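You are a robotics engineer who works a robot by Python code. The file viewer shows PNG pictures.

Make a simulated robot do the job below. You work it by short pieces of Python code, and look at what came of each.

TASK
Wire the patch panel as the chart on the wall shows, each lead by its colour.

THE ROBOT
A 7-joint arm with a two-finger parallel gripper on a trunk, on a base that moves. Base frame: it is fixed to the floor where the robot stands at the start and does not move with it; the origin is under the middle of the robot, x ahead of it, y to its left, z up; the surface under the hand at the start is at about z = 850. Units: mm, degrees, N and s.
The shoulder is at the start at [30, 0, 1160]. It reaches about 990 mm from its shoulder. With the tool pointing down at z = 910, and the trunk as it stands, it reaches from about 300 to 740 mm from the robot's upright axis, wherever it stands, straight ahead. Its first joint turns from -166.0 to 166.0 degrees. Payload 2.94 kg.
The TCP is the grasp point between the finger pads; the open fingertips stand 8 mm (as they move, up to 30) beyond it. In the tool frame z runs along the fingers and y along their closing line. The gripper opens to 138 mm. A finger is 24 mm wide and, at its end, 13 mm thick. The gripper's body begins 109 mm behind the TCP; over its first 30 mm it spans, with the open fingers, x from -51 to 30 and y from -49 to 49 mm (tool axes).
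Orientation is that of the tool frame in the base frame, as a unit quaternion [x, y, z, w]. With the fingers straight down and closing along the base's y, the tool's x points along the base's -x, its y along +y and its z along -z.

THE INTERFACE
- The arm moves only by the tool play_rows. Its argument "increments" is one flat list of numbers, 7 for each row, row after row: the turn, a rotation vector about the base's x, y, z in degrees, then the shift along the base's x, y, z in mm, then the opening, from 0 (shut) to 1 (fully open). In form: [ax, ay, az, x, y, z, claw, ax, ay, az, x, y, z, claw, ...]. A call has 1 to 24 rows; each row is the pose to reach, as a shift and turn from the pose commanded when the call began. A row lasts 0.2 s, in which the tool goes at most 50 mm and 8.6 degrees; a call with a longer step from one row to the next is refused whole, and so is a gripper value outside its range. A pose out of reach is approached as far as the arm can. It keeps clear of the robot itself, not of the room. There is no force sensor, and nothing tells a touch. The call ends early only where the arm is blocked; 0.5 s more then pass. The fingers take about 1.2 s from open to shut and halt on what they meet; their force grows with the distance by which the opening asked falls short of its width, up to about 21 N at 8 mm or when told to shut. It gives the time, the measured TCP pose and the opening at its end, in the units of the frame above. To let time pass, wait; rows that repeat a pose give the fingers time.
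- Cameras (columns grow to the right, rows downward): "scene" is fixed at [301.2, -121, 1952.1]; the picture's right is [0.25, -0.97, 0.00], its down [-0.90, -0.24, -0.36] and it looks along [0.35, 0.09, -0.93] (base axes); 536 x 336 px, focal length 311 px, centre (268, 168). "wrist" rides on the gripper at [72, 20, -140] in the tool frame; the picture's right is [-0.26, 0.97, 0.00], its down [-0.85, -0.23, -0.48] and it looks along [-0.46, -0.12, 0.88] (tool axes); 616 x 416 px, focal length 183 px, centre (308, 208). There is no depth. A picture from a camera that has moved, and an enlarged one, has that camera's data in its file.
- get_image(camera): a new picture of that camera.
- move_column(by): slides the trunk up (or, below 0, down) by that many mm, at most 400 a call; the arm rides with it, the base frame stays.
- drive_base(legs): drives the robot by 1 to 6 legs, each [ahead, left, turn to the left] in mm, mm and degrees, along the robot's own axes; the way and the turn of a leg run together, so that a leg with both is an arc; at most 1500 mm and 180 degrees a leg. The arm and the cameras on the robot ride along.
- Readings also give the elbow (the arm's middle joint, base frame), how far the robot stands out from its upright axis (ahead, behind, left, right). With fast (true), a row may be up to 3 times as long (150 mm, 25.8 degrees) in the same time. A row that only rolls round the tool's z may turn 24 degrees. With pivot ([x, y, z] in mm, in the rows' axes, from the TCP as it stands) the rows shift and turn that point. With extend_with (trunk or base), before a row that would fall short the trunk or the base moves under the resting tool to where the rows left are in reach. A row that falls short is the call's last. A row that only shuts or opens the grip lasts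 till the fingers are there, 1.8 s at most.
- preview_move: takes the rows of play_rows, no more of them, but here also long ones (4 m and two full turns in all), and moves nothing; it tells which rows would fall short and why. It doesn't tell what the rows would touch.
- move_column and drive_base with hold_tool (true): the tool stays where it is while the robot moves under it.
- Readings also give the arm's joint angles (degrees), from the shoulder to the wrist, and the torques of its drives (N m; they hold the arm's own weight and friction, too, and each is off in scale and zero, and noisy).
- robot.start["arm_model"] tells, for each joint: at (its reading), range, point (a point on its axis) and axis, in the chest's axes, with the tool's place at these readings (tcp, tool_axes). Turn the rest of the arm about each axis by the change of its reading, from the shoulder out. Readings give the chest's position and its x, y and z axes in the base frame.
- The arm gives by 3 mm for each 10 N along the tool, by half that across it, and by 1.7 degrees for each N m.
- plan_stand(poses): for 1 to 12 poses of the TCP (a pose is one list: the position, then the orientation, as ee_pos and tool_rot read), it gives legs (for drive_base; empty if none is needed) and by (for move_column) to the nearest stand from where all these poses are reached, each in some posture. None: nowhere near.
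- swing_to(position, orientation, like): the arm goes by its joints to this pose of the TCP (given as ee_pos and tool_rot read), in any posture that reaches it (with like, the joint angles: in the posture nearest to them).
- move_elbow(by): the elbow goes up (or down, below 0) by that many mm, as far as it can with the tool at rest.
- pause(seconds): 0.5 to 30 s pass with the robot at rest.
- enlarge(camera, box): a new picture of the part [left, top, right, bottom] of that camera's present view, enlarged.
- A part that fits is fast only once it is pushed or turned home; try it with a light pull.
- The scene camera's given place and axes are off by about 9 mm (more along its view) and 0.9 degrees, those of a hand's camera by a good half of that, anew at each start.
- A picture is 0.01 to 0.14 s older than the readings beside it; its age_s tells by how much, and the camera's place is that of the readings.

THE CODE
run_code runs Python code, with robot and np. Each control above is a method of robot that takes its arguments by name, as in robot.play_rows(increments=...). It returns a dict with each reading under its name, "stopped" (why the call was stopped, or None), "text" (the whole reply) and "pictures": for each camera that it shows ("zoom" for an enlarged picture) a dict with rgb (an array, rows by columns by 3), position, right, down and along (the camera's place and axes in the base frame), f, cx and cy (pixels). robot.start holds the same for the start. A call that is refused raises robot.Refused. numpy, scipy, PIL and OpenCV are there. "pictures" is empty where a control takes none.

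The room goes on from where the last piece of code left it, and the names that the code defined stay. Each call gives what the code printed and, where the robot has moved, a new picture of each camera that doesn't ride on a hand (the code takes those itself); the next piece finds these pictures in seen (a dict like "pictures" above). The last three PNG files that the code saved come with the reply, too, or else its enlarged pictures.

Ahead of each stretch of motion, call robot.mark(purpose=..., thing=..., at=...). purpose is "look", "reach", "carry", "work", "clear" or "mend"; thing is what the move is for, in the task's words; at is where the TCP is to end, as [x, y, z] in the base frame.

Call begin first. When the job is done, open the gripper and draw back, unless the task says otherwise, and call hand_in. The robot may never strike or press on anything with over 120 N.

Request:
begin()

```text
The code runs in /workdir/runs/start0.
time_s: 0.0
ee_pos: [256.6, -232.2, 1319.5]
tool_rot: [0.0, 1.0, 0.0, 0.0]
width: 137.8
joint angles: [1.3, -11.3, -36.0, 92.8, -6.6, 96.3, -37.5]
joint torques: [0.17, -4.6, 0.83, -7.89, -0.02, -0.01, 0.01]
elbow: [-12.0, -19.4, 1519.6]
trunk travel left (down, up): [-381.0, 73.0]
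robot x, y, heading: [3.7, -1.4, -0.2]
stands out: [308.0, 283.0, 283.0, 325.0]
chest position: [-0.2, 0.8, 1160.9]
chest axes: [[1.0, 0.0, 0.0], [0.0, 1.0, 0.0], [0.0, 0.0, 1.0]]
at 0 s; pictures: scene
```

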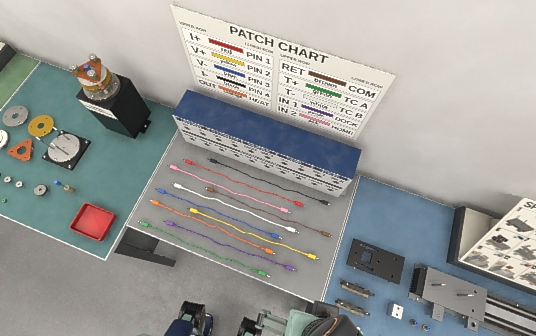

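```python
from PIL import Image
import json
print(robot.start.keys())
for k,v in robot.start.items():
    if k not in('pictures',): print(k, v)
r=robot.enlarge(camera="scene", box=[165,0,405,150])
z=r['pictures']['zoom']; print({k:v for k,v in z.items() if k!='rgb'}, z['rgb'].shape)
Image.fromarray(z['rgb']).save('a.png')
r=robot.enlarge(camera="scene", box=[165,85,370,205])
z=r['pictures']['zoom']; Image.fromarray(z['rgb']).save('b.png')
r=robot.enlarge(camera="scene", box=[120,145,350,300])
z=r['pictures']['zoom']; Image.fromarray(z['rgb']).save('c.png')
```

```text
dict_keys(['stopped', 'text', 'time_s', 'ee_pos', 'tool_rot', 'width', 'joint angles', 'joint torques', 'elbow', 'trunk travel left (down, up)', 'robot x, y, heading', 'stands out', 'chest position', 'chest axes', 'pictures', 'arm_model'])
stopped None
text time_s: 0.0
ee_pos: [256.6, -232.2, 1319.5]
tool_rot: [0.0, 1.0, 0.0, 0.0]
width: 137.8
joint angles: [1.3, -11.3, -36.0, 92.8, -6.6, 96.3, -37.5]
joint torques: [0.17, -4.6, 0.83, -7.89, -0.02, -0.01, 0.01]
elbow: [-12.0, -19.4, 1519.6]
trunk travel left (down, up): [-381.0, 73.0]
robot x, y, heading: [3.7, -1.4, -0.2]
stands out: [308.0, 283.0, 283.0, 325.0]
chest position: [-0.2, 0.8, 1160.9]
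chest axes: [[1.0, 0.0, 0.0], [0.0, 1.0, 0.0], [0.0, 0.0, 1.0]]
time_s 0.0
ee_pos [256.6, -232.2, 1319.5]
tool_rot [0.0, 1.0, 0.0, 0.0]
width 137.8
joint angles [1.3, -11.3, -36.0, 92.8, -6.6, 96.3, -37.5]
joint torques [0.17, -4.6, 0.83, -7.89, -0.02, -0.01, 0.01]
elbow [-12.0, -19.4, 1519.6]
trunk travel left (down, up) [-381.0, 73.0]
robot x, y, heading [3.7, -1.4, -0.2]
stands out [308.0, 283.0, 283.0, 325.0]
chest position [-0.2, 0.8, 1160.9]
chest axes [[1.0, 0.0, 0.0], [0.0, 1.0, 0.0], [0.0, 0.0, 1.0]]
arm_model {'at': [1.33, -11.29, -35.98, 92.78, -6.64, 96.34, -37.53], 'range': [[-164.0, 164.0], [-84.0, 118.0], [-147.0, 147.0], [2.0, 147.0], [-164.0, 164.0], [-115.0, 115.0], [-172.0, 172.0]], 'point': [[30.0, 0.0, -140.0], [30.0, 0.0, 0.0], [8.9, 0.5, 105.9], [-13.8, -19.1, 358.5], [69.1, -87.7, 404.6], [256.7, -231.8, 430.9], [256.7, -231.8, 360.9]], 'axis': [[0.0, 0.0, -1.0], [0.0232, 0.9997, 0.0], [-0.1957, 0.0045, 0.9807], [0.5948, 0.7956, 0.115], [0.7882, -0.6054, 0.1105], [0.6091, 0.7931, 0.0], [0.0001, 0.0, -1.0]], 'slides': [False, False, False, False, False, False, False], 'tcp': [256.7, -231.8, 158.9], 'tool_axes': [[-1.0, 0.0, -0.0001], [0.0, 1.0, 0.0], [0.0001, 0.0, -1.0]]}
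{'position': array([ 301.2, -121. , 1952.1]), 'right': array([ 0.2536, -0.9673,  0.    ]), 'down': array([-0.902 , -0.2365, -0.3613]), 'along': array([ 0.3495,  0.0916, -0.9324]), 'f': 695.3, 'cx': 230.0, 'cy': 375.2, 'age_s': 0.022} (336, 536, 3)
at 0 s; pictures: a.png, b.png, c.png
```

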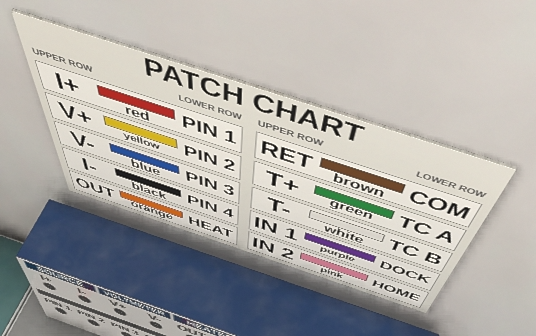

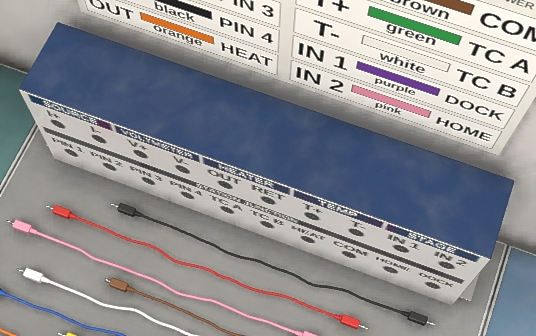

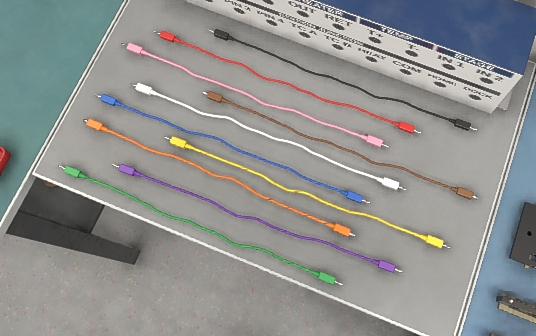

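```python
import cv2
from scipy.spatial.transform import Rotation as Rot
def save(p,name,scale=1):
    im=Image.fromarray(p['rgb'] if isinstance(p,dict) else p)
    if scale!=1: im=im.resize((int(im.width*scale),int(im.height*scale)),Image.LANCZOS)
    im.save(name)
def zoom(cam,box):
    return robot.enlarge(camera=cam, box=[int(b) for b in box])['pictures']['zoom']
def pic(cam):
    return robot.get_image(camera=cam)['pictures'][cam]
def ray(p,u,v):
    d=np.array(p['along'])+(u-p['cx'])/p['f']*np.array(p['right'])+(v-p['cy'])/p['f']*np.array(p['down'])
    return np.array(p['position'],float),d/np.linalg.norm(d)
def hit(p,u,v,val,ax=2):
    o,d=ray(p,u,v); return o+d*(val-o[ax])/d[ax]
def proj(p,X):
    d=np.array(X,float)-np.array(p['position'])
    M=np.linalg.inv(np.array([p['right'],p['down'],p['along']]).T)
    c=d@M.T
    return np.stack([p['cx']+p['f']*c[...,0]/c[...,2],p['cy']+p['f']*c[...,1]/c[...,2]],-1)
zl=zoom('scene',[170,110,270,173]); zr=zoom('scene',[255,135,355,198])
save(zl,'a.png',2); save(zr,'b.png',2)
w0=pic('wrist'); save(w0,'c.png',2)
print({k:v for k,v in w0.items() if k!='rgb'})
```

```text
{'position': array([ 183.1, -213.4, 1459.1]), 'right': array([2.631e-01, 9.648e-01, 2.000e-04]), 'down': array([ 0.8481, -0.2313,  0.4768]), 'along': array([ 0.46  , -0.1253, -0.8791]), 'f': 182.8, 'cx': 308.0, 'cy': 208.0, 'age_s': 0.02}
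at 0 s; pictures: a.png, b.png, c.png
```

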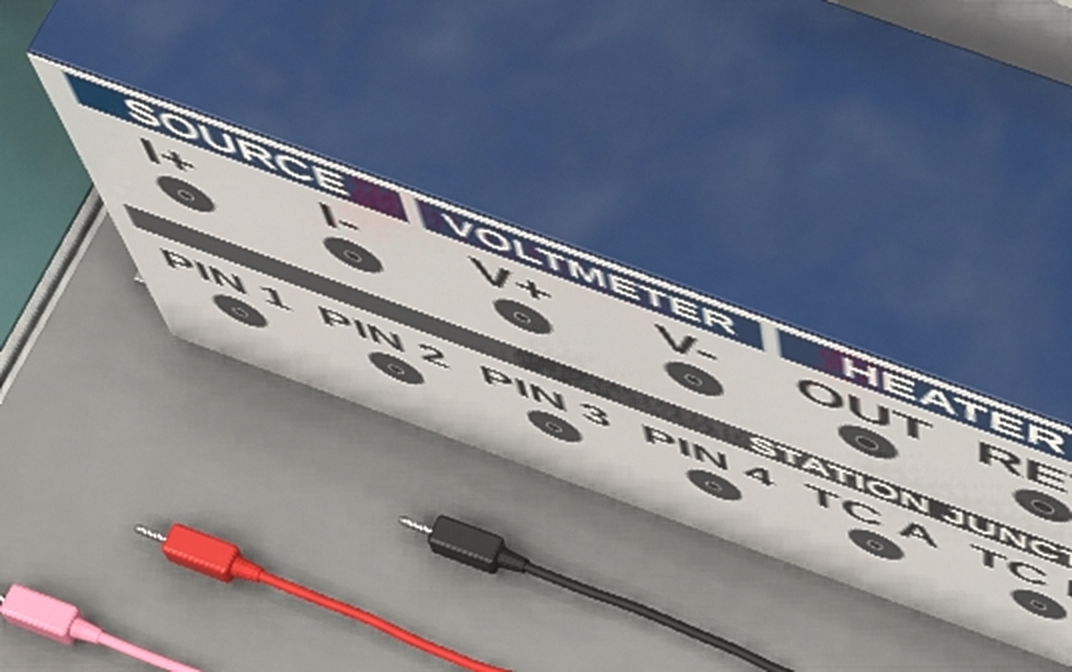

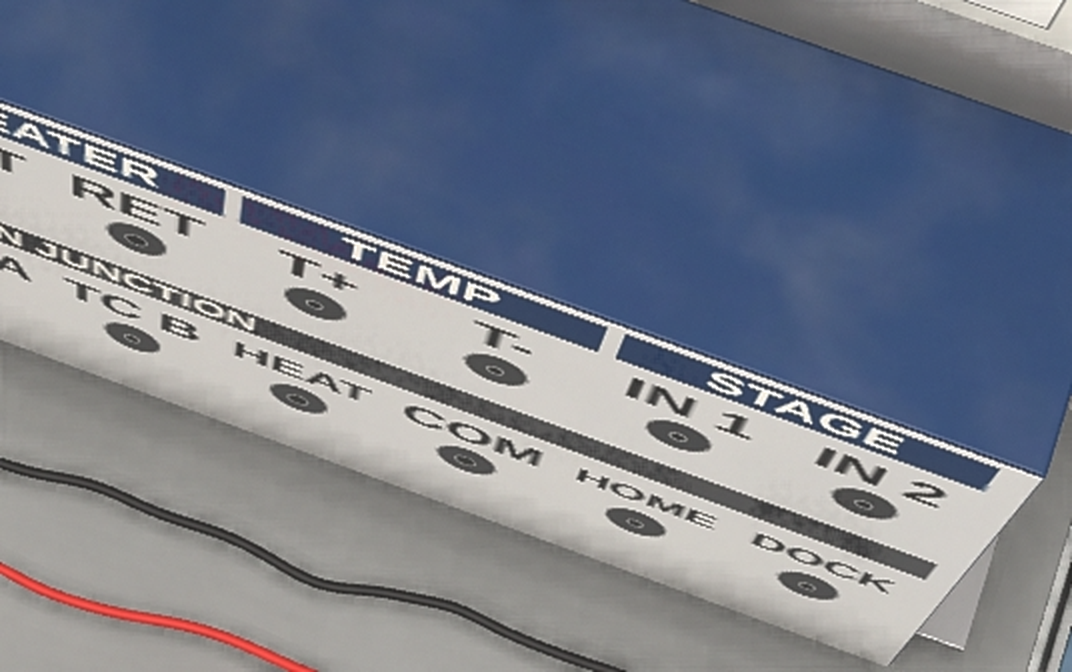

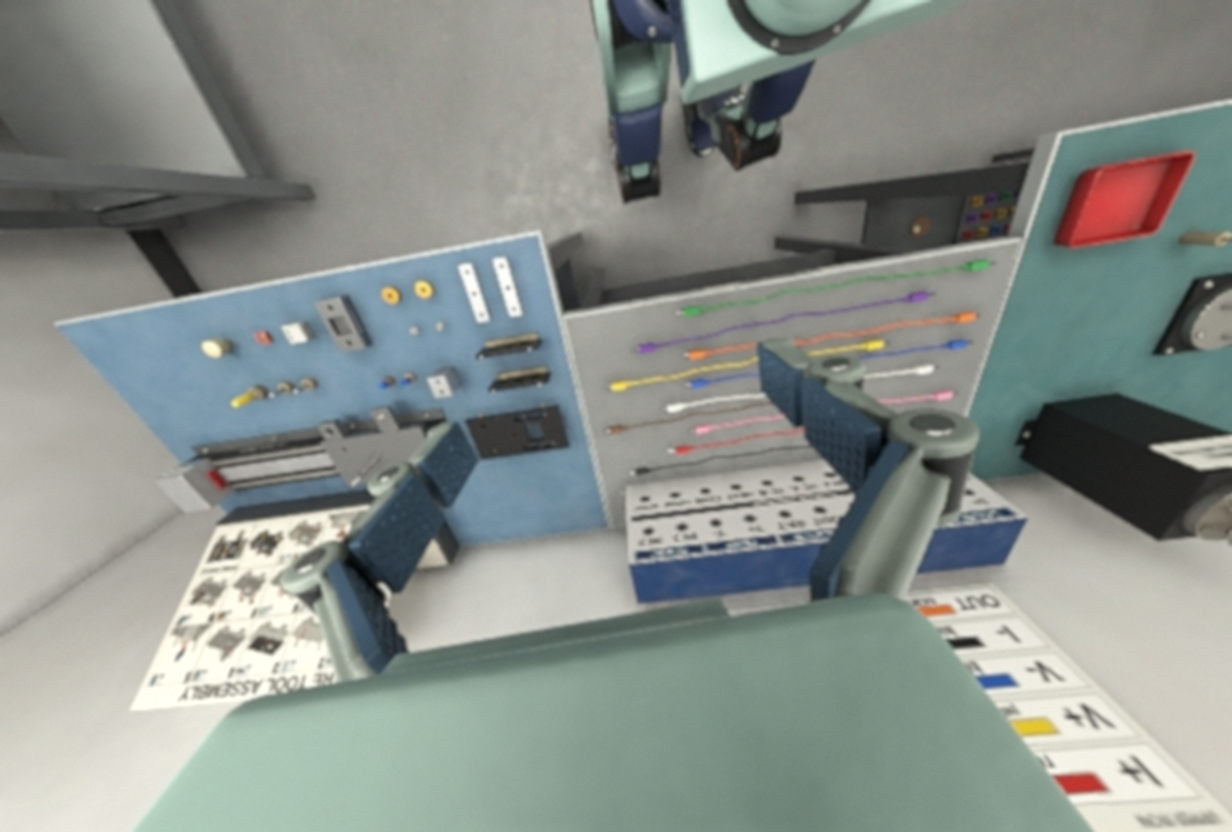

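```python
def mosaic(cam,box,k=6):
    # build a sharp mosaic of box at factor k
    W,H={'scene':(536,336),'wrist':(616,416)}[cam]
    tw,th=int(W/k),int(H/k)
    base=pic(cam)
    l,t,r,b=box
    out=np.zeros(((b-t)*k,(r-l)*k,3),np.uint8)
    F=base['f']*k; CX=(base['cx']-l)*k; CY=(base['cy']-t)*k
    done=np.zeros(out.shape[:2],bool)
    for y in range(t,b,th-3):
        for x in range(l,r,tw-3):
            x0=min(x,W-tw); y0=min(y,H-th)
            z=zoom(cam,[x0,y0,x0+tw,y0+th])
            s=F/z['f']
            # pixel-centre convention: coordinates are continuous, pixel i covers i..i+1
            A=np.array([[s,0,CX-s*z['cx']+0.5*s-0.5],[0,s,CY-s*z['cy']+0.5*s-0.5]])
            im=cv2.warpAffine(z['rgb'],A,(out.shape[1],out.shape[0]),flags=cv2.INTER_LINEAR,borderMode=cv2.BORDER_REPLICATE)
            m=np.zeros(z['rgb'].shape[:2],np.uint8); m[:]=1
            m=cv2.warpAffine(m,A,(out.shape[1],out.shape[0]),flags=cv2.INTER_NEAREST)>0
            m2=m&~done
            out[m2]=im[m2]; done|=m
    p=dict(base); p.update(rgb=out,f=F,cx=CX,cy=CY)
    return p
import time
t=time.time()
S0=mosaic('scene',[125,105,370,290]); print(time.time()-t)
save(S0,'a.png')
W0=mosaic('wrist',[280,115,520,290]); print(time.time()-t)
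save(W0,'b.png')
print({k:v for k,v in S0.items() if k!='rgb'},{k:v for k,v in W0.items() if k!='rgb'})
```

```text
7.046893119812012
15.080182075500488
{'position': array([ 301.2, -121. , 1952.1]), 'right': array([ 0.2536, -0.9673,  0.    ]), 'down': array([-0.902 , -0.2365, -0.3613]), 'along': array([ 0.3495,  0.0916, -0.9324]), 'f': 1867.8000000000002, 'cx': 858.0, 'cy': 378.0, 'age_s': 0.022} {'position': array([ 183.1, -213.4, 1459.1]), 'right': array([2.631e-01, 9.648e-01, 2.000e-04]), 'down': array([ 0.8481, -0.2313,  0.4768]), 'along': array([ 0.46  , -0.1253, -0.8791]), 'f': 1096.8000000000002, 'cx': 168.0, 'cy': 558.0, 'age_s': 0.02}
at 0 s; pictures: a.png, b.png
```

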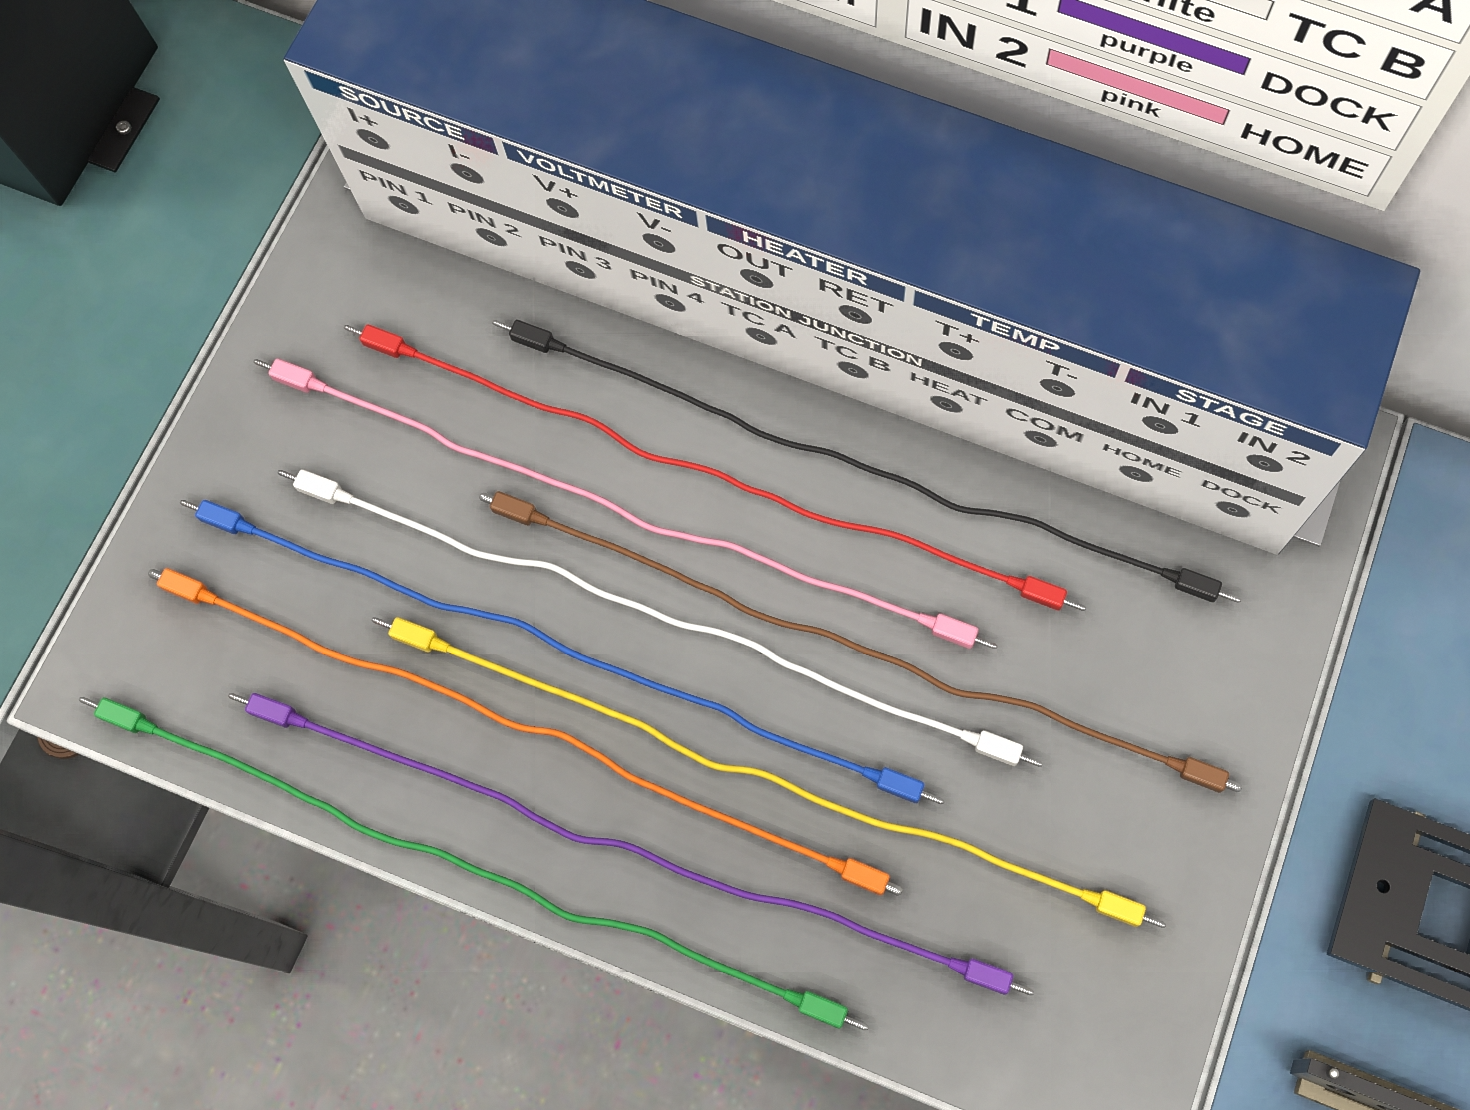

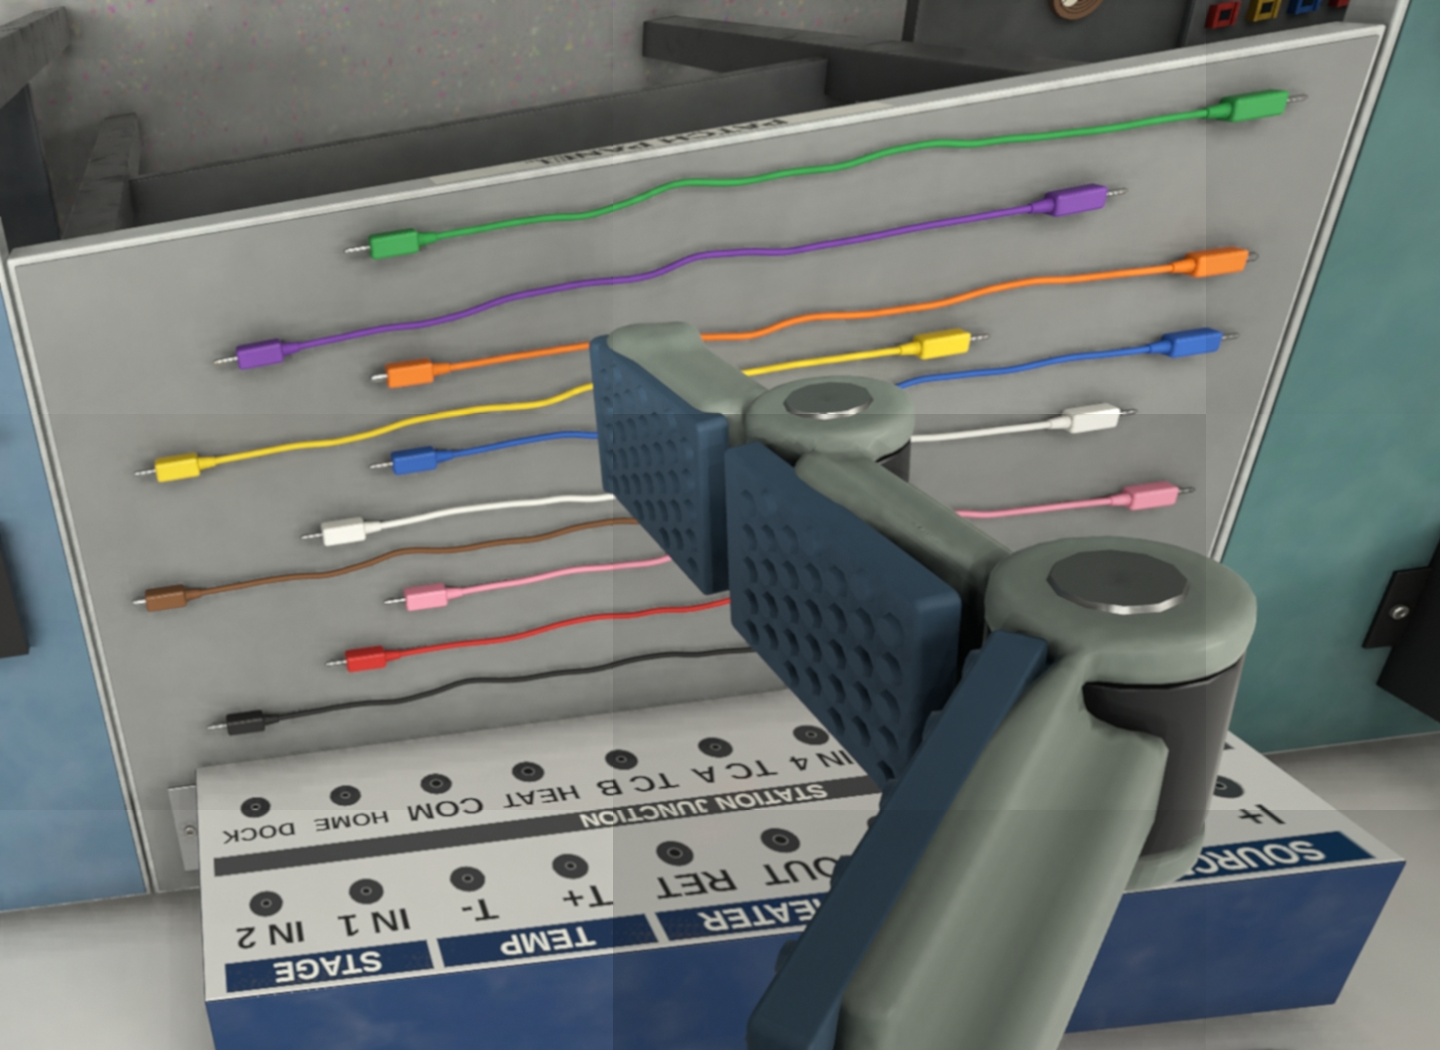

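```python
def tri(obs):
    A=np.zeros((3,3));b=np.zeros(3)
    for p,(u,v) in obs:
        o,d=ray(p,u,v);M=np.eye(3)-np.outer(d,d);A+=M;b+=M@o
    X=np.linalg.solve(A,b)
    res=[np.linalg.norm(np.cross(X-ray(p,*uv)[0],ray(p,*uv)[1])) for p,uv in obs]
    return X,res
np.set_printoptions(precision=1,suppress=True,linewidth=150)
sU=[(372,139),(466,173),(562,207),(658,243),(756,278),(855,314),(955,350),(1057,387),(1160,425),(1264,463)]
sL=[(403,205),(491,237),(580,269),(670,302),(761,336),(852,369),(946,403),(1040,438),(1135,473),(1231,508)]
wU={9:(266,903),8:(366,891),7:(467,879),6:(570,866),5:(674,853),4:(780,840),0:(1222,786)}
wL={9:(255,806),8:(345,795),7:(435,783),6:(527,771),5:(621,759),4:(715,747),3:(811,735)}
for i,uv in wU.items(): print('U',i,*tri([(S0,sU[i]),(W0,uv)]))
for i,uv in wL.items(): print('L',i,*tri([(S0,sL[i]),(W0,uv)]))
sP={'black':[(530,335),(1198,584)],'red':[(381,340),(1043,593)],'pink':[(290,374),(955,631)],'brown':[(512,508),(1205,774)],'white':[(315,486),(998,748)],'blue':[(218,516),(900,785)],'yellow':[(411,634),(1121,908)],'orange':[(179,584),(866,875)],'purple':[(268,710),(988,976)],'green':[(117,714),(823,1009)]}
wP={'black':[None,(245,722)],'red':[None,(365,659)],'pink':[(1152,496),(425,597)],'brown':[None,(166,598)],'white':[(1093,418),(343,531)],'blue':[(1194,343),(414,461)],'yellow':[(943,344),(177,468)],'orange':[(1220,262),(410,374)],'purple':[(1079,200),(260,354)],'green':[(1259,106),(394,244)]}
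for c in sP:
    for i in (0,1):
        if wP[c][i]: print(c,i,*tri([(S0,sP[c][i]),(W0,wP[c][i])]))
print('corners')
print(tri([(S0,(1277,553)),(W0,(197,768))]))
print(tri([(S0,(1365,448)),(W0,(205,1001))]))
print(tri([(S0,(286,61)),(W0,(1405,859))]))
print(tri([(S0,(10,719)),(W0,(1383,28))]))
ims=[]
for c in sP:
    row=[]
    for i in (0,1):
        u,v=sP[c][i]; row.append(cv2.resize(S0['rgb'][v-30:v+30,u-55:u+55],None,fx=3,fy=3,interpolation=cv2.INTER_CUBIC))
    ims.append(np.hstack(row))
save(np.hstack([np.vstack(ims[:5]),np.vstack(ims[5:])]),'a.png')
```

```text
U 9 [ 673.8 -270.1  980.6] [np.float64(16.482623260343885), np.float64(16.482623260343864)]
U 8 [ 684.9 -211.   974.6] [np.float64(16.55664151906051), np.float64(16.556641519060435)]
U 7 [ 696.2 -150.7  968.7] [np.float64(16.678146437292444), np.float64(16.678146437292487)]
U 6 [707.1 -88.9 963. ] [np.float64(16.442366123097504), np.float64(16.442366123097514)]
U 5 [717.2 -26.7 958.4] [np.float64(16.00868900238121), np.float64(16.008689002381235)]
U 4 [727.   36.6 954.4] [np.float64(15.438689617048151), np.float64(15.438689617048183)]
U 0 [761.7 293.3 945.6] [np.float64(12.385703998226782), np.float64(12.385703998226992)]
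L 9 [ 674.5 -269.5  893.8] [np.float64(17.873264795143474), np.float64(17.873264795143502)]
L 8 [ 685.3 -210.2  887.5] [np.float64(17.704765834961215), np.float64(17.70476583496118)]
L 7 [ 696.9 -150.   879.4] [np.float64(17.67175069977492), np.float64(17.671750699774915)]
L 6 [708.5 -88.2 872.1] [np.float64(17.25323258570766), np.float64(17.253232585707643)]
L 5 [718.6 -25.1 867.1] [np.float64(16.83375252629608), np.float64(16.833752526296102)]
L 4 [727.9  37.6 863.2] [np.float64(16.128445979904807), np.float64(16.128445979904747)]
L 3 [737.9 101.8 859.1] [np.float64(15.456003654085459), np.float64(15.456003654085542)]
black 1 [ 637.3 -264.5  851. ] [np.float64(18.160134039687424), np.float64(18.160134039687314)]
red 1 [ 613.7 -175.3  839.3] [np.float64(18.602112949075135), np.float64(18.602112949075117)]
pink 0 [650.8 349.7 794. ] [np.float64(12.751293566885055), np.float64(12.751293566884812)]
pink 1 [ 580.9 -128.1  829.9] [np.float64(18.376065241330238), np.float64(18.3760652413302)]
brown 1 [ 522.5 -288.8  862.3] [np.float64(18.296710150858367), np.float64(18.29671015085823)]
white 0 [582.6 307.1 790.6] [np.float64(12.94030151801192), np.float64(12.940301518011884)]
white 1 [ 516.3 -170.6  834.5] [np.float64(19.089327380243677), np.float64(19.089327380243745)]
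blue 0 [548.  363.6 787.1] [np.float64(11.746747351206245), np.float64(11.74674735120631)]
blue 1 [ 484.3 -118.4  821.8] [np.float64(18.777772282923888), np.float64(18.77777228292396)]
yellow 0 [507.  214.2 785.4] [np.float64(13.895965118715397), np.float64(13.895965118715182)]
yellow 1 [ 437.7 -258.1  861.3] [np.float64(19.249815264433238), np.float64(19.249815264433355)]
orange 0 [499.7 373.8 782.2] [np.float64(11.09994677287819), np.float64(11.099946772878049)]
orange 1 [ 430.4 -110.9  811. ] [np.float64(18.32394428924679), np.float64(18.32394428924675)]
purple 0 [439.  289.9 777.4] [np.float64(11.847705973174813), np.float64(11.84770597317487)]
purple 1 [ 388.3 -195.1  835. ] [np.float64(19.546659545226948), np.float64(19.546659545227026)]
green 0 [411.7 383.7 775.7] [np.float64(9.960709616314537), np.float64(9.960709616314622)]
green 1 [ 353.2 -105.   793. ] [np.float64(18.566370928183943), np.float64(18.566370928183918)]
corners
(array([ 667.2, -306.6,  852.2]), [np.float64(17.519230744736475), np.float64(17.519230744736568)])
(array([ 668.1, -308.8, 1047.8]), [np.float64(15.735690718201452), np.float64(15.7356907182014)])
(array([ 765.8,  331.2, 1013.8]), [np.float64(11.123747139580262), np.float64(11.123747139580148)])
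(array([391.6, 457. , 759.7]), [np.float64(8.302223496256316), np.float64(8.302223496256397)])
at 0 s; pictures: a.png
```

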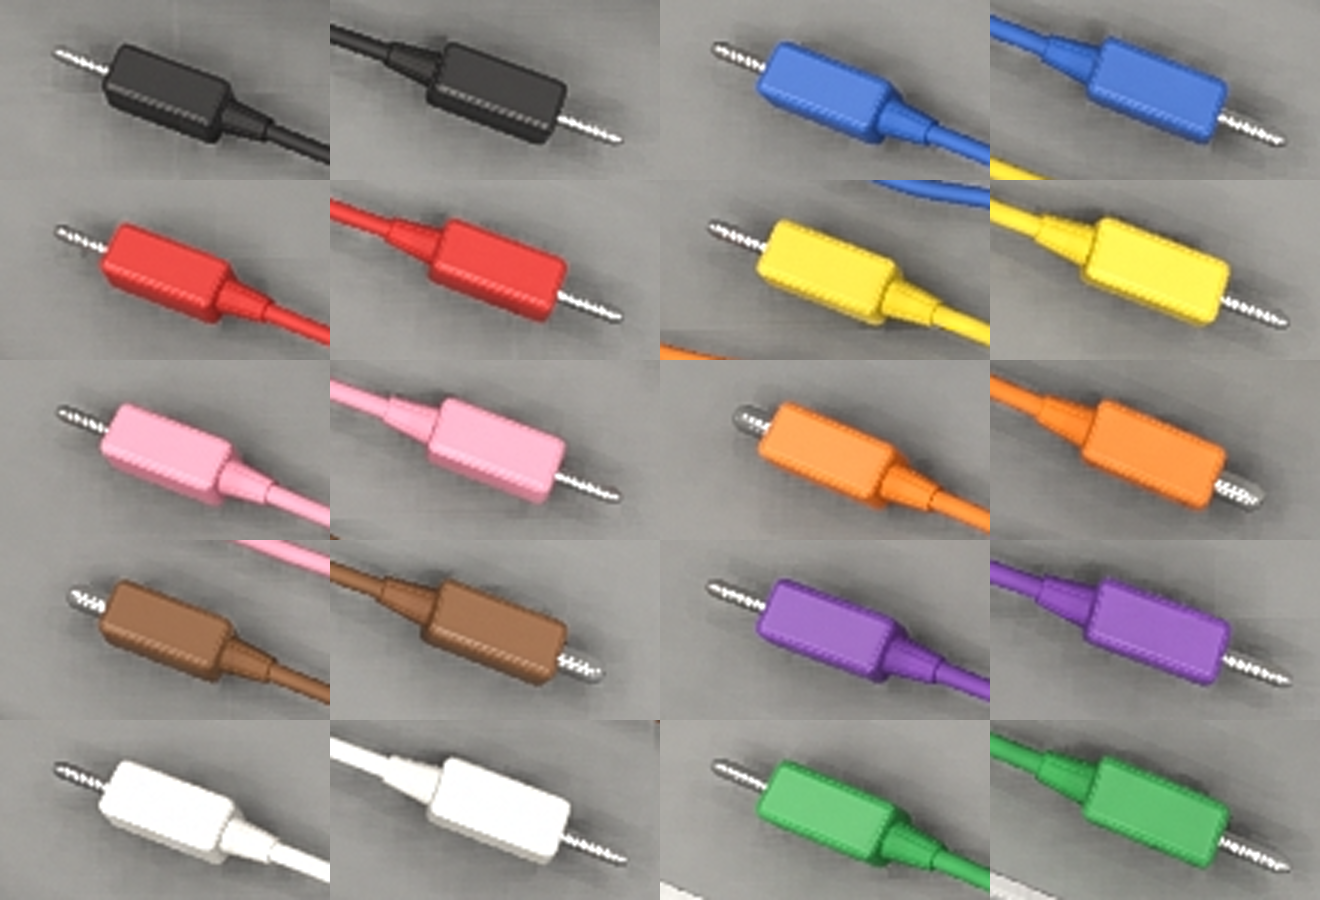

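```python
from scipy.optimize import least_squares
from scipy import ndimage as ndi
def disc(p,uv,R=20,dbg=False):
    # centre of the dark socket disc near uv (continuous px coords)
    u,v=int(uv[0]),int(uv[1]); H,W=p['rgb'].shape[:2]
    x0,y0=max(u-R,0),max(v-R,0)
    g=p['rgb'][y0:v+R+1,x0:u+R+1].astype(float).mean(2)
    hi=np.percentile(g,85); lo=np.percentile(g,8); th=(hi+lo)/2
    m=ndi.binary_fill_holes(g<th); lab,n=ndi.label(m)
    l=lab[v-y0,u-x0]
    if l==0: return None
    mm=lab==l
    core=ndi.binary_erosion(mm,iterations=1); ring=ndi.binary_dilation(mm,iterations=1)
    w=np.clip((hi-g)/(hi-lo),0,1)*ring; w[core]=1
    yy,xx=np.mgrid[:g.shape[0],:g.shape[1]]
    c=np.array([(w*xx).sum(),(w*yy).sum()])/w.sum()
    return np.array([x0+c[0]+.5,y0+c[1]+.5]),w.sum()
obsS={};obsW={}
for i in range(10):
    for r,l in (('U',sU),('L',sL)):
        c,a=disc(S0,l[i],22); obsS[(r,i)]=c; print(r,i,c,c-l[i],round(a))
for r,d in (('U',wU),('L',wL)):
    for i,uv in d.items():
        if (r,i)==('U',0): obsW[(r,i)]=np.array(uv,float); continue
        c,a=disc(W0,uv,22); obsW[(r,i)]=c; print('w',r,i,c,c-uv,round(a))
```

```text
U 0 [373.  139.2] [1.  0.2] 339
L 0 [403.6 205. ] [ 0.6 -0. ] 278
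U 1 [467.2 173.5] [1.2 0.5] 351
L 1 [491.5 237.2] [0.5 0.2] 288
U 2 [562.6 208.1] [0.6 1.1] 351
L 2 [580.5 269.9] [0.5 0.9] 289
U 3 [659.  243.2] [1.  0.2] 358
L 3 [670.3 302.9] [0.3 0.9] 294
U 4 [756.6 278.6] [0.6 0.6] 363
L 4 [761.3 336.2] [0.3 0.2] 301
U 5 [855.4 314.5] [0.4 0.5] 369
L 5 [853.  369.9] [1.  0.9] 301
U 6 [955.9 351. ] [0.9 1. ] 377
L 6 [946.4 404.2] [0.4 1.2] 312
U 7 [1057.5  387.9] [0.5 0.9] 389
L 7 [1040.8  438.9] [0.8 0.9] 316
U 8 [1160.1  425.2] [0.1 0.2] 401
L 8 [1136.1  473.8] [1.1 0.8] 329
U 9 [1264.8  463.3] [0.8 0.3] 398
L 9 [1233.   509.4] [2.  1.4] 331
w U 9 [266.1 903.9] [0.1 0.9] 653
w U 8 [366.3 891.5] [0.3 0.5] 681
w U 7 [467.6 879.1] [0.6 0.1] 679
w U 6 [570.3 866.4] [0.3 0.4] 699
w U 5 [674.9 853.5] [0.9 0.5] 702
w U 4 [780.4 840.5] [0.4 0.5] 725
w L 9 [255.6 807.3] [0.6 1.3] 478
w L 8 [345.4 795.7] [0.4 0.7] 492
w L 7 [436.1 783.9] [1.1 0.9] 493
w L 6 [528.  771.9] [1.  0.9] 505
w L 5 [621.6 759.8] [0.6 0.8] 507
w L 4 [715.4 747.5] [0.4 0.5] 525
w L 3 [811.  735.2] [0.  0.2] 535
at 0 s; pictures: none, as the robot has not moved
```

```python
def camM(p): 
    M=np.array([p['right'],p['down'],p['along']],float).T
    U,_,Vt=np.linalg.svd(M); return U@Vt
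def corr(p,d):
    # d: 3 rot (deg, camera axes), 3 shift (mm, camera axes)
    M=camM(p); M2=M@Rot.from_rotvec(np.radians(d[:3])).as_matrix()
    q=dict(p); q.update(position=np.array(p['position'])+M@d[3:6],right=M2[:,0],down=M2[:,1],along=M2[:,2]); return q
def sock(P,r,i):
    x0,y0,yaw,zl,zu,pitch=P[:6]
    s=(4.5-i)*pitch; a=np.radians(yaw)
    return np.array([x0-np.sin(a)*s,y0+np.cos(a)*s,zu if r=='U' else zl])
cols=list(sP)
def res0(x,pr=False):
    ds,dw,P,zp=x[:6],x[6:12],x[12:18],x[18]
    S=corr(S0,ds);W=corr(W0,dw);r=[]
    for k,c in obsS.items(): r+=list((proj(S,sock(P,*k))-c)/0.3)
    for k,c in obsW.items(): r+=list((proj(W,sock(P,*k))-c)/(0.3 if k!=('U',0) else 2))
    for c in cols:
        for i in (0,1):
            if wP[c][i]:
                X=hit(S,sP[c][i][0]+.5,sP[c][i][1]+.5,zp); r+=list((proj(W,X)-np.array(wP[c][i])-.5)/1.2)
    r+=list(ds[:3]/0.55)+list(ds[3:]/np.array([5,5,8]))+list(dw[:3]/0.3)+list(dw[3:]/3)+[(zp-856)/5]
    return np.array(r)
x0=np.r_[np.zeros(12),700,0,0,895,980,60,856]
s=least_squares(res0,x0); print(s.cost,len(s.fun)); np.set_printoptions(precision=2); print(s.x)
print(np.sqrt(np.diag(np.linalg.inv(s.jac.T@s.jac))))
print(s.fun)
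dS,dW,PAN,ZP=s.x[:6],s.x[6:12],s.x[12:18],s.x[18]
Sc=corr(S0,dS)
for c in cols: print(c,[hit(Sc,*sP[c][i],ZP) for i in (0,1)])
```

```text
18.464778438782997 115
[  0.02   0.78  -0.9   13.69   1.87  -0.22  -0.37   0.22   0.18   4.59  -1.27  -1.67 710.3  -11.54  -5.9  896.42 981.86  60.31 854.2 ]
[0.08 0.11 0.25 2.73 3.3  4.52 0.11 0.14 0.23 2.61 2.54 2.62 4.52 3.68 0.26 4.32 3.81 0.44 4.49]
[ 0.87  0.56  0.49  0.23  0.12  0.19  0.13  0.09 -0.3   0.01 -0.73 -0.35 -0.3  -0.09 -0.58 -0.28 -0.17  0.05 -0.52 -0.28  0.73  0.29  0.46  0.05
 -0.16 -0.03 -0.31 -0.31  0.01  0.02 -0.31 -0.34  1.01  0.43  0.35 -0.14 -0.05 -0.05 -0.33 -0.4   0.11 -0.15 -0.33  0.08  0.02 -0.02  0.52  0.01
 -0.32  0.3   0.63  0.38 -1.54  0.35 -0.29 -0.44 -0.33 -0.29 -0.01 -0.32  0.38 -0.13 -1.04 -0.1   0.66  0.08  0.53 -0.04  0.26  1.13  0.51 -0.21
 -0.03  0.29  0.1   0.08 -0.75  0.67 -0.    0.05  0.79  0.25 -0.61  0.16  0.24 -0.41  0.74 -0.14 -0.1  -0.26 -0.27  0.43 -0.64  0.73 -0.18 -0.46
 -0.02  0.12 -0.85 -0.31  0.14 -0.16  0.04  1.42 -1.64  2.74  0.37 -0.03 -1.25  0.73  0.61  1.53 -0.42 -0.56 -0.36]
black [array([691.01, 165.7 , 854.2 ]), array([ 645.31, -276.04,  854.2 ])]
red [array([662.38, 254.97, 854.2 ]), array([ 614.63, -186.55,  854.2 ])]
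pink [array([625.37, 301.54, 854.2 ]), array([ 577.7 , -140.97,  854.2 ])]
brown [array([579.53, 139.17, 854.2 ]), array([ 534.21, -302.77,  854.2 ])]
white [array([560.55, 259.72, 854.2 ]), array([ 516.67, -182.4 ,  854.2 ])]
blue [array([526.82, 309.32, 854.2 ]), array([ 480.65, -132.47,  854.2 ])]
yellow [array([489.19, 171.28, 854.2 ]), array([ 447.15, -271.49,  854.2 ])]
orange [array([480.91, 315.49, 854.2 ]), array([ 426.3 , -126.71,  854.2 ])]
purple [array([424.15, 236.01, 854.2 ]), array([ 391.25, -207.18,  854.2 ])]
green [array([398.54, 319.78, 854.2 ]), array([ 349.9 , -122.59,  854.2 ])]
at 0 s; pictures: none, as the robot has not moved
```

```python
z=zoom('scene',[150,230,400,336]); save(z,'a.png',2)
WF=mosaic('wrist',[130,150,500,340],k=3); save(WF,'b.png')
AM=robot.start['arm_model']
q0=np.array(AM['at']);PT=np.array(AM['point']);AX=np.array(AM['axis']);AX/=np.linalg.norm(AX,axis=1)[:,None]
RNG=np.array(AM['range'])
def fk(q,chest=(0,0,1160.9),all=False):
    R=np.eye(3);t=np.zeros(3);pts=[];axs=[]
    for i in range(7):
        pts.append(R@PT[i]+t+chest);axs.append(R@AX[i])
        Ri=Rot.from_rotvec(AX[i]*np.radians(q[i]-q0[i])).as_matrix()
        t=R@(PT[i]-Ri@PT[i])+t; R=R@Ri
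    p=R@np.array(AM['tcp'])+t+chest; M=R@np.array(AM['tool_axes']).T
    return (p,M,np.array(pts),np.array(axs)) if all else (p,M)
print(fk(np.zeros(7),all=True))
print(hit(Sc,10,719,848),hit(Sc,1405,413,848))
for nm,uv in dict(tl=(286,61),tr=(1365,448),bl=(365,217),br=(1277,553)).items():
    o,d=ray(Sc,*uv); a=np.radians(PAN[2]); n=np.array([np.cos(a),np.sin(a),0]); print(nm,o+d*((np.r_[PAN[:2],0]-o)@n)/(d@n))
```

```text
(array([  30.17,   -0.05, 2142.93]), array([[ 1.,  0.,  0.],
       [-0.,  1., -0.],
       [-0.,  0.,  1.]]), array([[  30.  ,    0.  , 1020.9 ],
       [  30.  ,    0.  , 1160.9 ],
       [  30.04,    0.01, 1268.88],
       [  64.22,   -0.04, 1520.95],
       [  30.08,   -0.  , 1632.92],
       [  30.11,   -0.04, 1870.93],
       [  30.13,   -0.05, 1940.93]]), array([[ 0.,  0., -1.],
       [-0.,  1.,  0.],
       [ 0., -0.,  1.],
       [ 0.,  1., -0.],
       [ 0., -0.,  1.],
       [ 0.,  1.,  0.],
       [ 0., -0.,  1.]]))
[379.74 381.29 848.  ] [ 791.83 -381.33  848.  ]
tl [ 742.03  295.66 1046.47]
tr [ 678.45 -319.71 1048.36]
bl [742.14 296.69 850.49]
br [ 678.49 -319.35  851.04]
at 0 s; pictures: a.png, b.png
```

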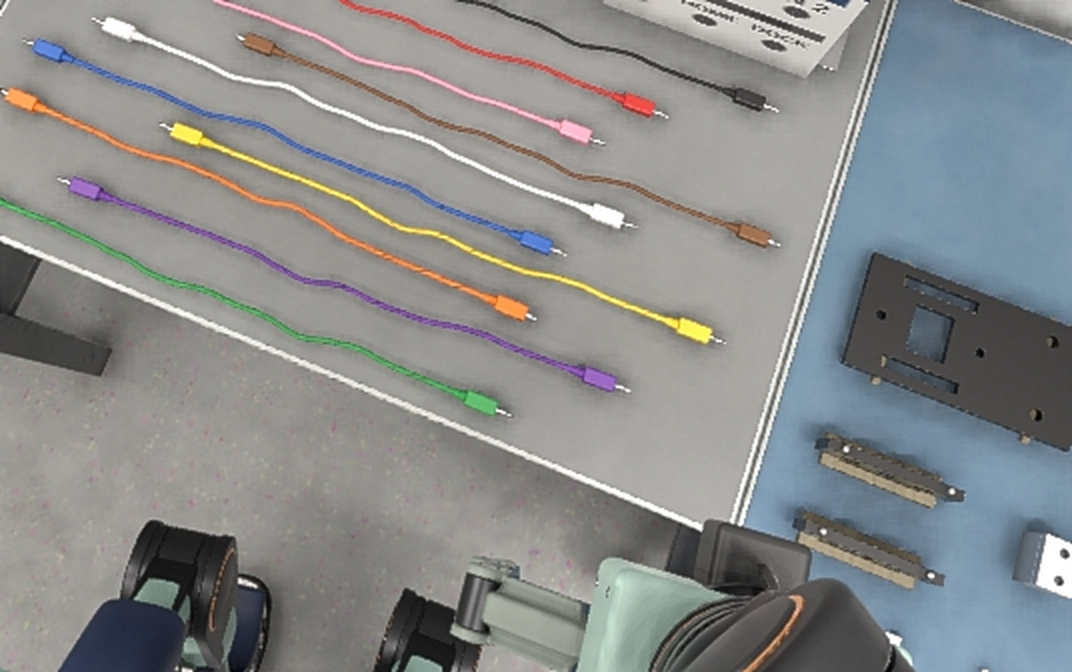

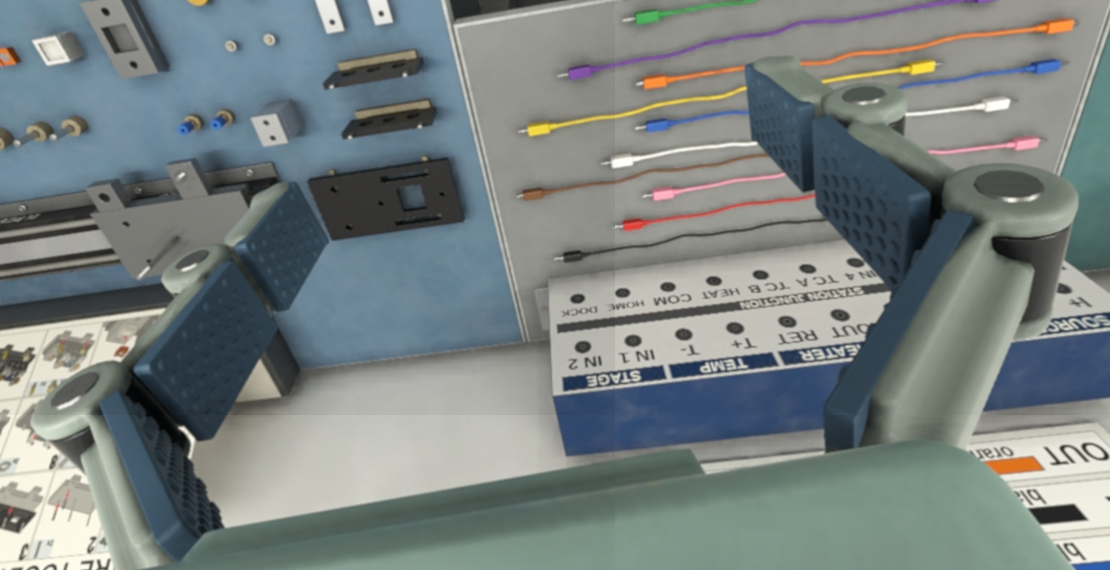

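```python
st=robot.start
def T_of(r): return np.array(r['ee_pos'],float),Rot.from_quat(r['tool_rot']).as_matrix()
def totool(p,pose):
    t,M=pose; q=dict(p)
    q.update(position=M.T@(np.array(p['position'])-t),right=M.T@p['right'],down=M.T@p['down'],along=M.T@p['along']); return q
for d in (np.zeros(6),dW):
    Wt=totool(corr(WF,d),T_of(st)); W0t=totool(corr(W0,d),T_of(st))
    print(Wt['position'])
    print('R pad', [hit(W0t,*uv,69,1) for uv in [(590,342),(603,490),(700,418),(706,592),(727,452),(731,622),(915,610)]])
    print('L pad', [hit(Wt,*uv,-69,1) for uv in [(296,184),(329,240),(243,252),(288,310),(232,263),(277,320)]])
# plug dims
for c in ['blue','white','orange','brown','green']:
    u,v=sP[c][1]
    print(c)
u,v=sP['green'][1]
def g(px,py,z): return hit(Sc,u-55+(px-990)/3,v-30+(py-720)/3,z)
print([g(*a,861) for a in [(1108,757),(1229,800),(1215,843),(1093,797)]], g(1290,868,856), g(1222,843,856), g(1040,762,856))
def ik(p,M,qi,chest,qref=None,w=0.02):
    def f(q):
        pp,MM=fk(q,chest); r=np.r_[(pp-p),Rot.from_matrix(MM@M.T).as_rotvec()*300]
        return np.r_[r,w*(q-(qi if qref is None else qref))]
    s=least_squares(f,np.clip(qi,RNG[:,0]+.1,RNG[:,1]-.1),bounds=(RNG[:,0],RNG[:,1])); return s.x,np.linalg.norm(s.fun[:6])
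def toolM(yaw,tilt,lean=0):
    # yaw: heading of the pin; tilt: from straight down toward the pin; lean: roll about the pin
    B=np.diag([-1.,1,-1])
    return (Rot.from_euler('z',yaw,degrees=True)*Rot.from_euler('x',lean,degrees=True)*Rot.from_euler('y',-tilt,degrees=True)).as_matrix()@B
print(toolM(0,35))
np.set_printoptions(precision=1)
for dz in (0,-120,-240):
    ch=np.array([0,0,1160.9+dz]); print('dz',dz)
    q=q0.copy()
    for nm,p,yaw in [('blackL',(690,150,880),84),('L3',(690,80,920),-6),('redL',(660,240,880),84),('L0',(705,258,920),-6),('redR',(615,-170,880),-96),('U0',(705,258,1005),-6),('greenL',(398,305,880),84),('L4',(680,20,920),-6),('greenR',(350,-105,880),-96),('L9',(650,-278,920),-6),('blackR',(645,-260,880),-96),('U9',(650,-278,1005),-6)]:
        q,e=ik(np.array(p,float),toolM(yaw,35),q,ch); print(nm,q,round(e,1),fk(q,ch,True)[2][3])
```

```text
[  73.5   18.8 -139.6]
R pad [array([ 5.61, 69.  , 27.95]), array([-21.05,  69.  ,  28.26]), array([  8.85,  69.  , -12.85]), array([-17.14,  69.  , -12.3 ]), array([  7.38,  69.  , -20.16]), array([-17.27,  69.  , -19.73]), array([  8.02,  69.  , -57.06])]
L pad [array([ 15.64, -69.  ,  -0.19]), array([ -5.75, -69.  ,   0.83]), array([ 15.72, -69.  , -33.3 ]), array([ -5.29, -69.  , -31.05]), array([ 16.23, -69.  , -38.18]), array([ -3.79, -69.  , -36.25])]
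[  74.13   23.73 -140.46]
R pad [array([12.25, 69.  ,  8.75]), array([-11.63,  69.  ,   8.92]), array([ 15.29,  69.  , -27.44]), array([ -8.05,  69.  , -27.08]), array([ 13.99,  69.  , -33.96]), array([ -8.15,  69.  , -33.69]), array([ 14.69,  69.  , -66.88])]
L pad [array([ 11.74, -69.  ,   7.18]), array([-10.93, -69.  ,   8.06]), array([ 12.16, -69.  , -28.05]), array([-10.1 , -69.  , -25.85]), array([ 12.75, -69.  , -33.24]), array([ -8.45, -69.  , -31.36])]
blue
white
orange
brown
green
[array([ 356.28, -111.76,  861.  ]), array([ 354.9 , -135.37,  861.  ]), array([ 346.97, -134.88,  861.  ]), array([ 348.78, -111.01,  861.  ])] [ 346.62 -149.41  856.  ] [ 347.52 -136.13  856.  ] [352.33 -99.71 856.  ]
[[-0.82  0.    0.57]
 [ 0.    1.    0.  ]
 [-0.57  0.   -0.82]]
dz 0
blackL [   7.5   65.9   14.1   61.1   27.6   54.4 -102.3] 0.0 [ 370.3  -36.3 1277.9]
L3 [-32.4  47.6 -29.4  98.7  62.4   8.8 -35.8] 0.0 [ 280.4  139.1 1381.7]
redL [ -10.7   61.2   -5.    69.5   51.3   52.3 -109.1] 0.0 [ 356.7   58.7 1304.4]
L0 [-18.1  53.5  15.5  80.  114.2 -32.1 -96.7] 0.0 [ 320.9  104.4 1348.7]
redR [  1.   58.5  -0.7  75.2 138.1 -57.6 -58.7] 0.0 [ 354.8   -6.2 1319.9]
U0 [ -14.2   46.5   21.9   78.9  121.   -39.4 -106.6] 0.0 [ 301.5   81.7 1385.5]
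greenL [   3.4   41.9   30.1  125.4   81.2   12.4 -146. ] 0.0 [ 293.     1.7 1409.1]
L4 [  -8.1   41.7   -5.1  102.8  111.4   -3.3 -101.1] 0.0 [ 292.8   34.4 1407. ]
greenR [-33.2  38.2 -27.  133.2 140.6 -27.7 -36.6] 0.0 [ 245.   122.  1424.9]
L9 [  4.4  51.8 -35.7  94.1  90.3  34.7 -91.4] 0.0 [ 327.7  -43.1 1361.8]
blackR [  5.   64.7  -8.7  62.5 146.8 -56.2 -73. ] 0.0 [ 368.3  -34.6 1284.1]
U9 [  7.3  41.  -31.3  93.2  69.2  33.5 -75. ] 0.0 [ 283.8  -50.4 1413.5]
dz -120
blackL [  4.8  54.8   8.6  60.9  31.1  64.2 -97.7] 0.0 [ 342.9  -21.1 1221.1]
L3 [-43.9  40.  -46.7  96.5  44.9  24.1 -17.3] 0.0 [ 226.8  155.  1301.8]
redL [ -16.    50.9  -14.5   69.4   52.5   63.2 -102.6] 0.0 [ 321.    74.5 1242.3]
L0 [-63.1  61.  -67.   77.5  54.3  41.8   2.4] 0.0 [ 203.6  272.2 1204. ]
redR [-35.6  78.4 -84.3  75.1  46.3  69.9  63.6] 0.0 [ 337.2  177.8 1110.1]
U0 [-62.   54.6 -68.6  71.3  45.5  49.7   7.3] 0.0 [ 199.2  250.6 1239.3]
greenL [ -64.2   27.   -47.7  125.2   79.    50.9 -123.7] 0.0 [ 132.9  154.6 1351.2]
L4 [-50.6  50.9 -69.2 100.5  77.9  38.6 -44.9] 0.0 [ 236.9  201.6 1258.5]
greenR [-74.1  84.3 -98.7 133.   57.8  64.7  40.9] 0.0 [ 160.8  334.7 1082.1]
L9 [-16.8  73.7 -89.1  91.8 107.   76.9 -73. ] 0.0 [ 370.8   67.4 1141.4]
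blackR [ -18.7   96.9 -113.3   62.3   79.    86.3   53. ] 0.0 [ 380.2   85.3 1010.8]
U9 [ -10.4   87.7 -116.5   86.2  122.8  101.3  -59.3] 0.0 [ 388.8   34.5 1070.8]
dz -240
blackL [  2.4  48.8   4.3  51.6  32.4  77.5 -90.3] 0.0 [ 323.3   -9.6 1132.3]
L3 [-45.9  31.5 -50.6  87.6  26.8  37.8  -3.1] 0.0 [ 192.7  129.8 1216.7]
redL [-16.2  44.2 -16.   61.3  47.7  74.  -92. ] 0.0 [ 296.5   67.5 1155.9]
L0 [-60.8  52.1 -68.3  67.5  41.8  53.4   9.5] 0.0 [ 200.1  239.5 1131.9]
redR [-33.4  67.  -85.8  67.5  36.2  78.5  63.6] 0.0 [ 326.3  154.6 1059.1]
U0 [-56.3  49.4 -69.8  54.2  39.   65.4  12.7] 0.0 [ 212.9  216.  1146.1]
greenL [-66.8   9.4 -47.4 118.2  52.1  50.8 -96. ] 0.0 [  85.4   65.3 1272.3]
L4 [-52.1  40.  -73.   91.7  54.7  45.6 -27.7] 0.0 [ 202.5  168.5 1190.5]
greenR [ -73.2   76.3 -114.8  125.6   42.4   73.5   39. ] 0.0 [ 159.9  322.6 1020.3]
L9 [-15.5  56.6 -86.6  82.8  87.7  74.6 -64.6] 0.0 [ 329.9   47.8 1117.2]
blackR [ -16.    82.5 -110.9   53.3   67.3   91.    52.7] 0.0 [380.4  67.4 980. ]
U9 [ -11.1   62.1 -103.2   71.7   96.6   91.4  -56.3] 0.0 [ 345.    28.  1096.4]
at 0 s; pictures: none, as the robot has not moved
```

```python
z=zoom('wrist',[240,0,520,170]); save(z,'a.png',2)
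s_=pic('scene'); save(s_,'b.png',2)
for dz in (-150,-220):
    ch=np.array([0,0,1160.9+dz]); print('dz',dz)
    for nm,p,yaw in [('blackL',(690,150,880),84),('L3',(680,80,920),-6),('redL',(660,240,880),84),('L0',(705,258,920),-6),('redR',(615,-170,880),-96),('U0',(705,258,1005),-6),('greenL',(398,305,880),84),('L4',(680,20,920),-6),('greenR',(350,-105,880),-96),('L9',(650,-278,920),-6),('blackR',(645,-260,880),-96),('U9',(650,-278,1005),-6)]:
        qr=np.array([0,30,0,80,0,50,-(yaw+6)*0.9])
        q,e=ik(np.array(p,float),toolM(yaw,35),qr,ch,qr,w=0.02*np.array([.2,.2,1,.2,.2,.2,.2])); print(nm,q,round(e,1),fk(q,ch,True)[2][3])
```

```text
dz -150
blackL [  1.2  52.5   1.6  59.5  36.4  68.6 -98.2] 0.0 [ 336.6   -5.7 1202.7]
L3 [-12.3  27.6  -1.7  97.1 -23.1  23.2  35.8] 0.0 [ 222.8   41.  1314.1]
redL [ -6.9  48.    1.7  68.2  38.2  60.6 -94.4] 0.0 [ 318.2   36.  1226.5]
L0 [-28.8  40.1  -1.6  75.8 -29.5  37.9  53.2] 0.0 [ 256.5  123.4 1264.5]
redR [  0.4  44.9  -1.7  73.9 -36.5  68.8 110.3] 0.0 [ 308.5   -3.  1241.7]
U0 [-28.4  36.2  -0.9  68.1 -24.5  48.2  45.8] 0.0 [ 241.7  113.6 1281.3]
greenL [ -21.6   15.7    1.6  124.1   57.3   36.  -107.5] 0.0 [ 150.9   49.  1348.2]
L4 [ -5.2  26.5  -1.3  98.9 -15.   20.7  22.7] 0.0 [ 220.5   16.6 1317.9]
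greenR [ -8.8  10.4  -0.3 131.8 -42.   55.9 134.3] 0.0 [ 127.8   14.9 1358.8]
L9 [ 30.4  31.7   1.4  90.2  27.3  28.1 -44.2] 0.0 [ 218.9 -109.8 1299.1]
blackR [  8.5  51.8  -1.8  61.  -36.2  69.2 100.2] 0.0 [ 330.5  -46.1 1206.7]
U9 [ 29.7  26.9   0.4  83.3  20.9  39.  -36.1] 0.0 [ 198.   -95.5 1316.6]
dz -220
blackL [  1.1  49.3   1.4  54.   35.   75.7 -92.8] 0.0 [ 325.2   -4.9 1149.8]
L3 [-11.6  23.   -0.7  91.8 -17.6  32.6  29.1] 0.0 [ 198.8   34.1 1258.9]
redL [ -7.1  44.2   1.5  63.3  35.9  67.5 -88.6] 0.0 [ 303.3   34.8 1175.3]
L0 [-28.4  36.7  -1.   69.8 -25.3  46.3  47. ] 0.0 [ 243.6  114.9 1209.2]
redR [  0.6  40.8  -1.4  69.3 -35.2  75.9 105. ] 0.0 [ 291.1   -3.5 1191.1]
U0 [-28.2  35.4  -0.6  58.  -21.5  58.3  40.5] 0.0 [ 238.6  111.2 1214.6]
greenL [-22.    8.3   1.2 119.8  46.5  43.4 -93.3] 0.0 [ 109.5   32.8 1292.2]
L4 [ -4.6  21.8  -0.6  93.7 -11.1  30.4  18. ] 0.0 [ 195.    13.  1262.5]
greenR [ -8.3   2.3   0.2 127.3 -37.5  65.7 125. ] 0.0 [  77.9    7.1 1299.3]
L9 [ 29.8  27.5   0.5  84.8  21.8  36.9 -37.3] 0.0 [ 201.   -97.4 1244.3]
blackR [  8.7  48.4  -1.6  55.5 -34.8  76.3  94.9] 0.0 [ 318.6  -45.  1154.2]
U9 [ 29.4  24.9   0.1  74.8  17.5  48.9 -31.2] 0.0 [ 189.1  -89.8 1253. ]
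at 0 s; pictures: a.png, b.png
```

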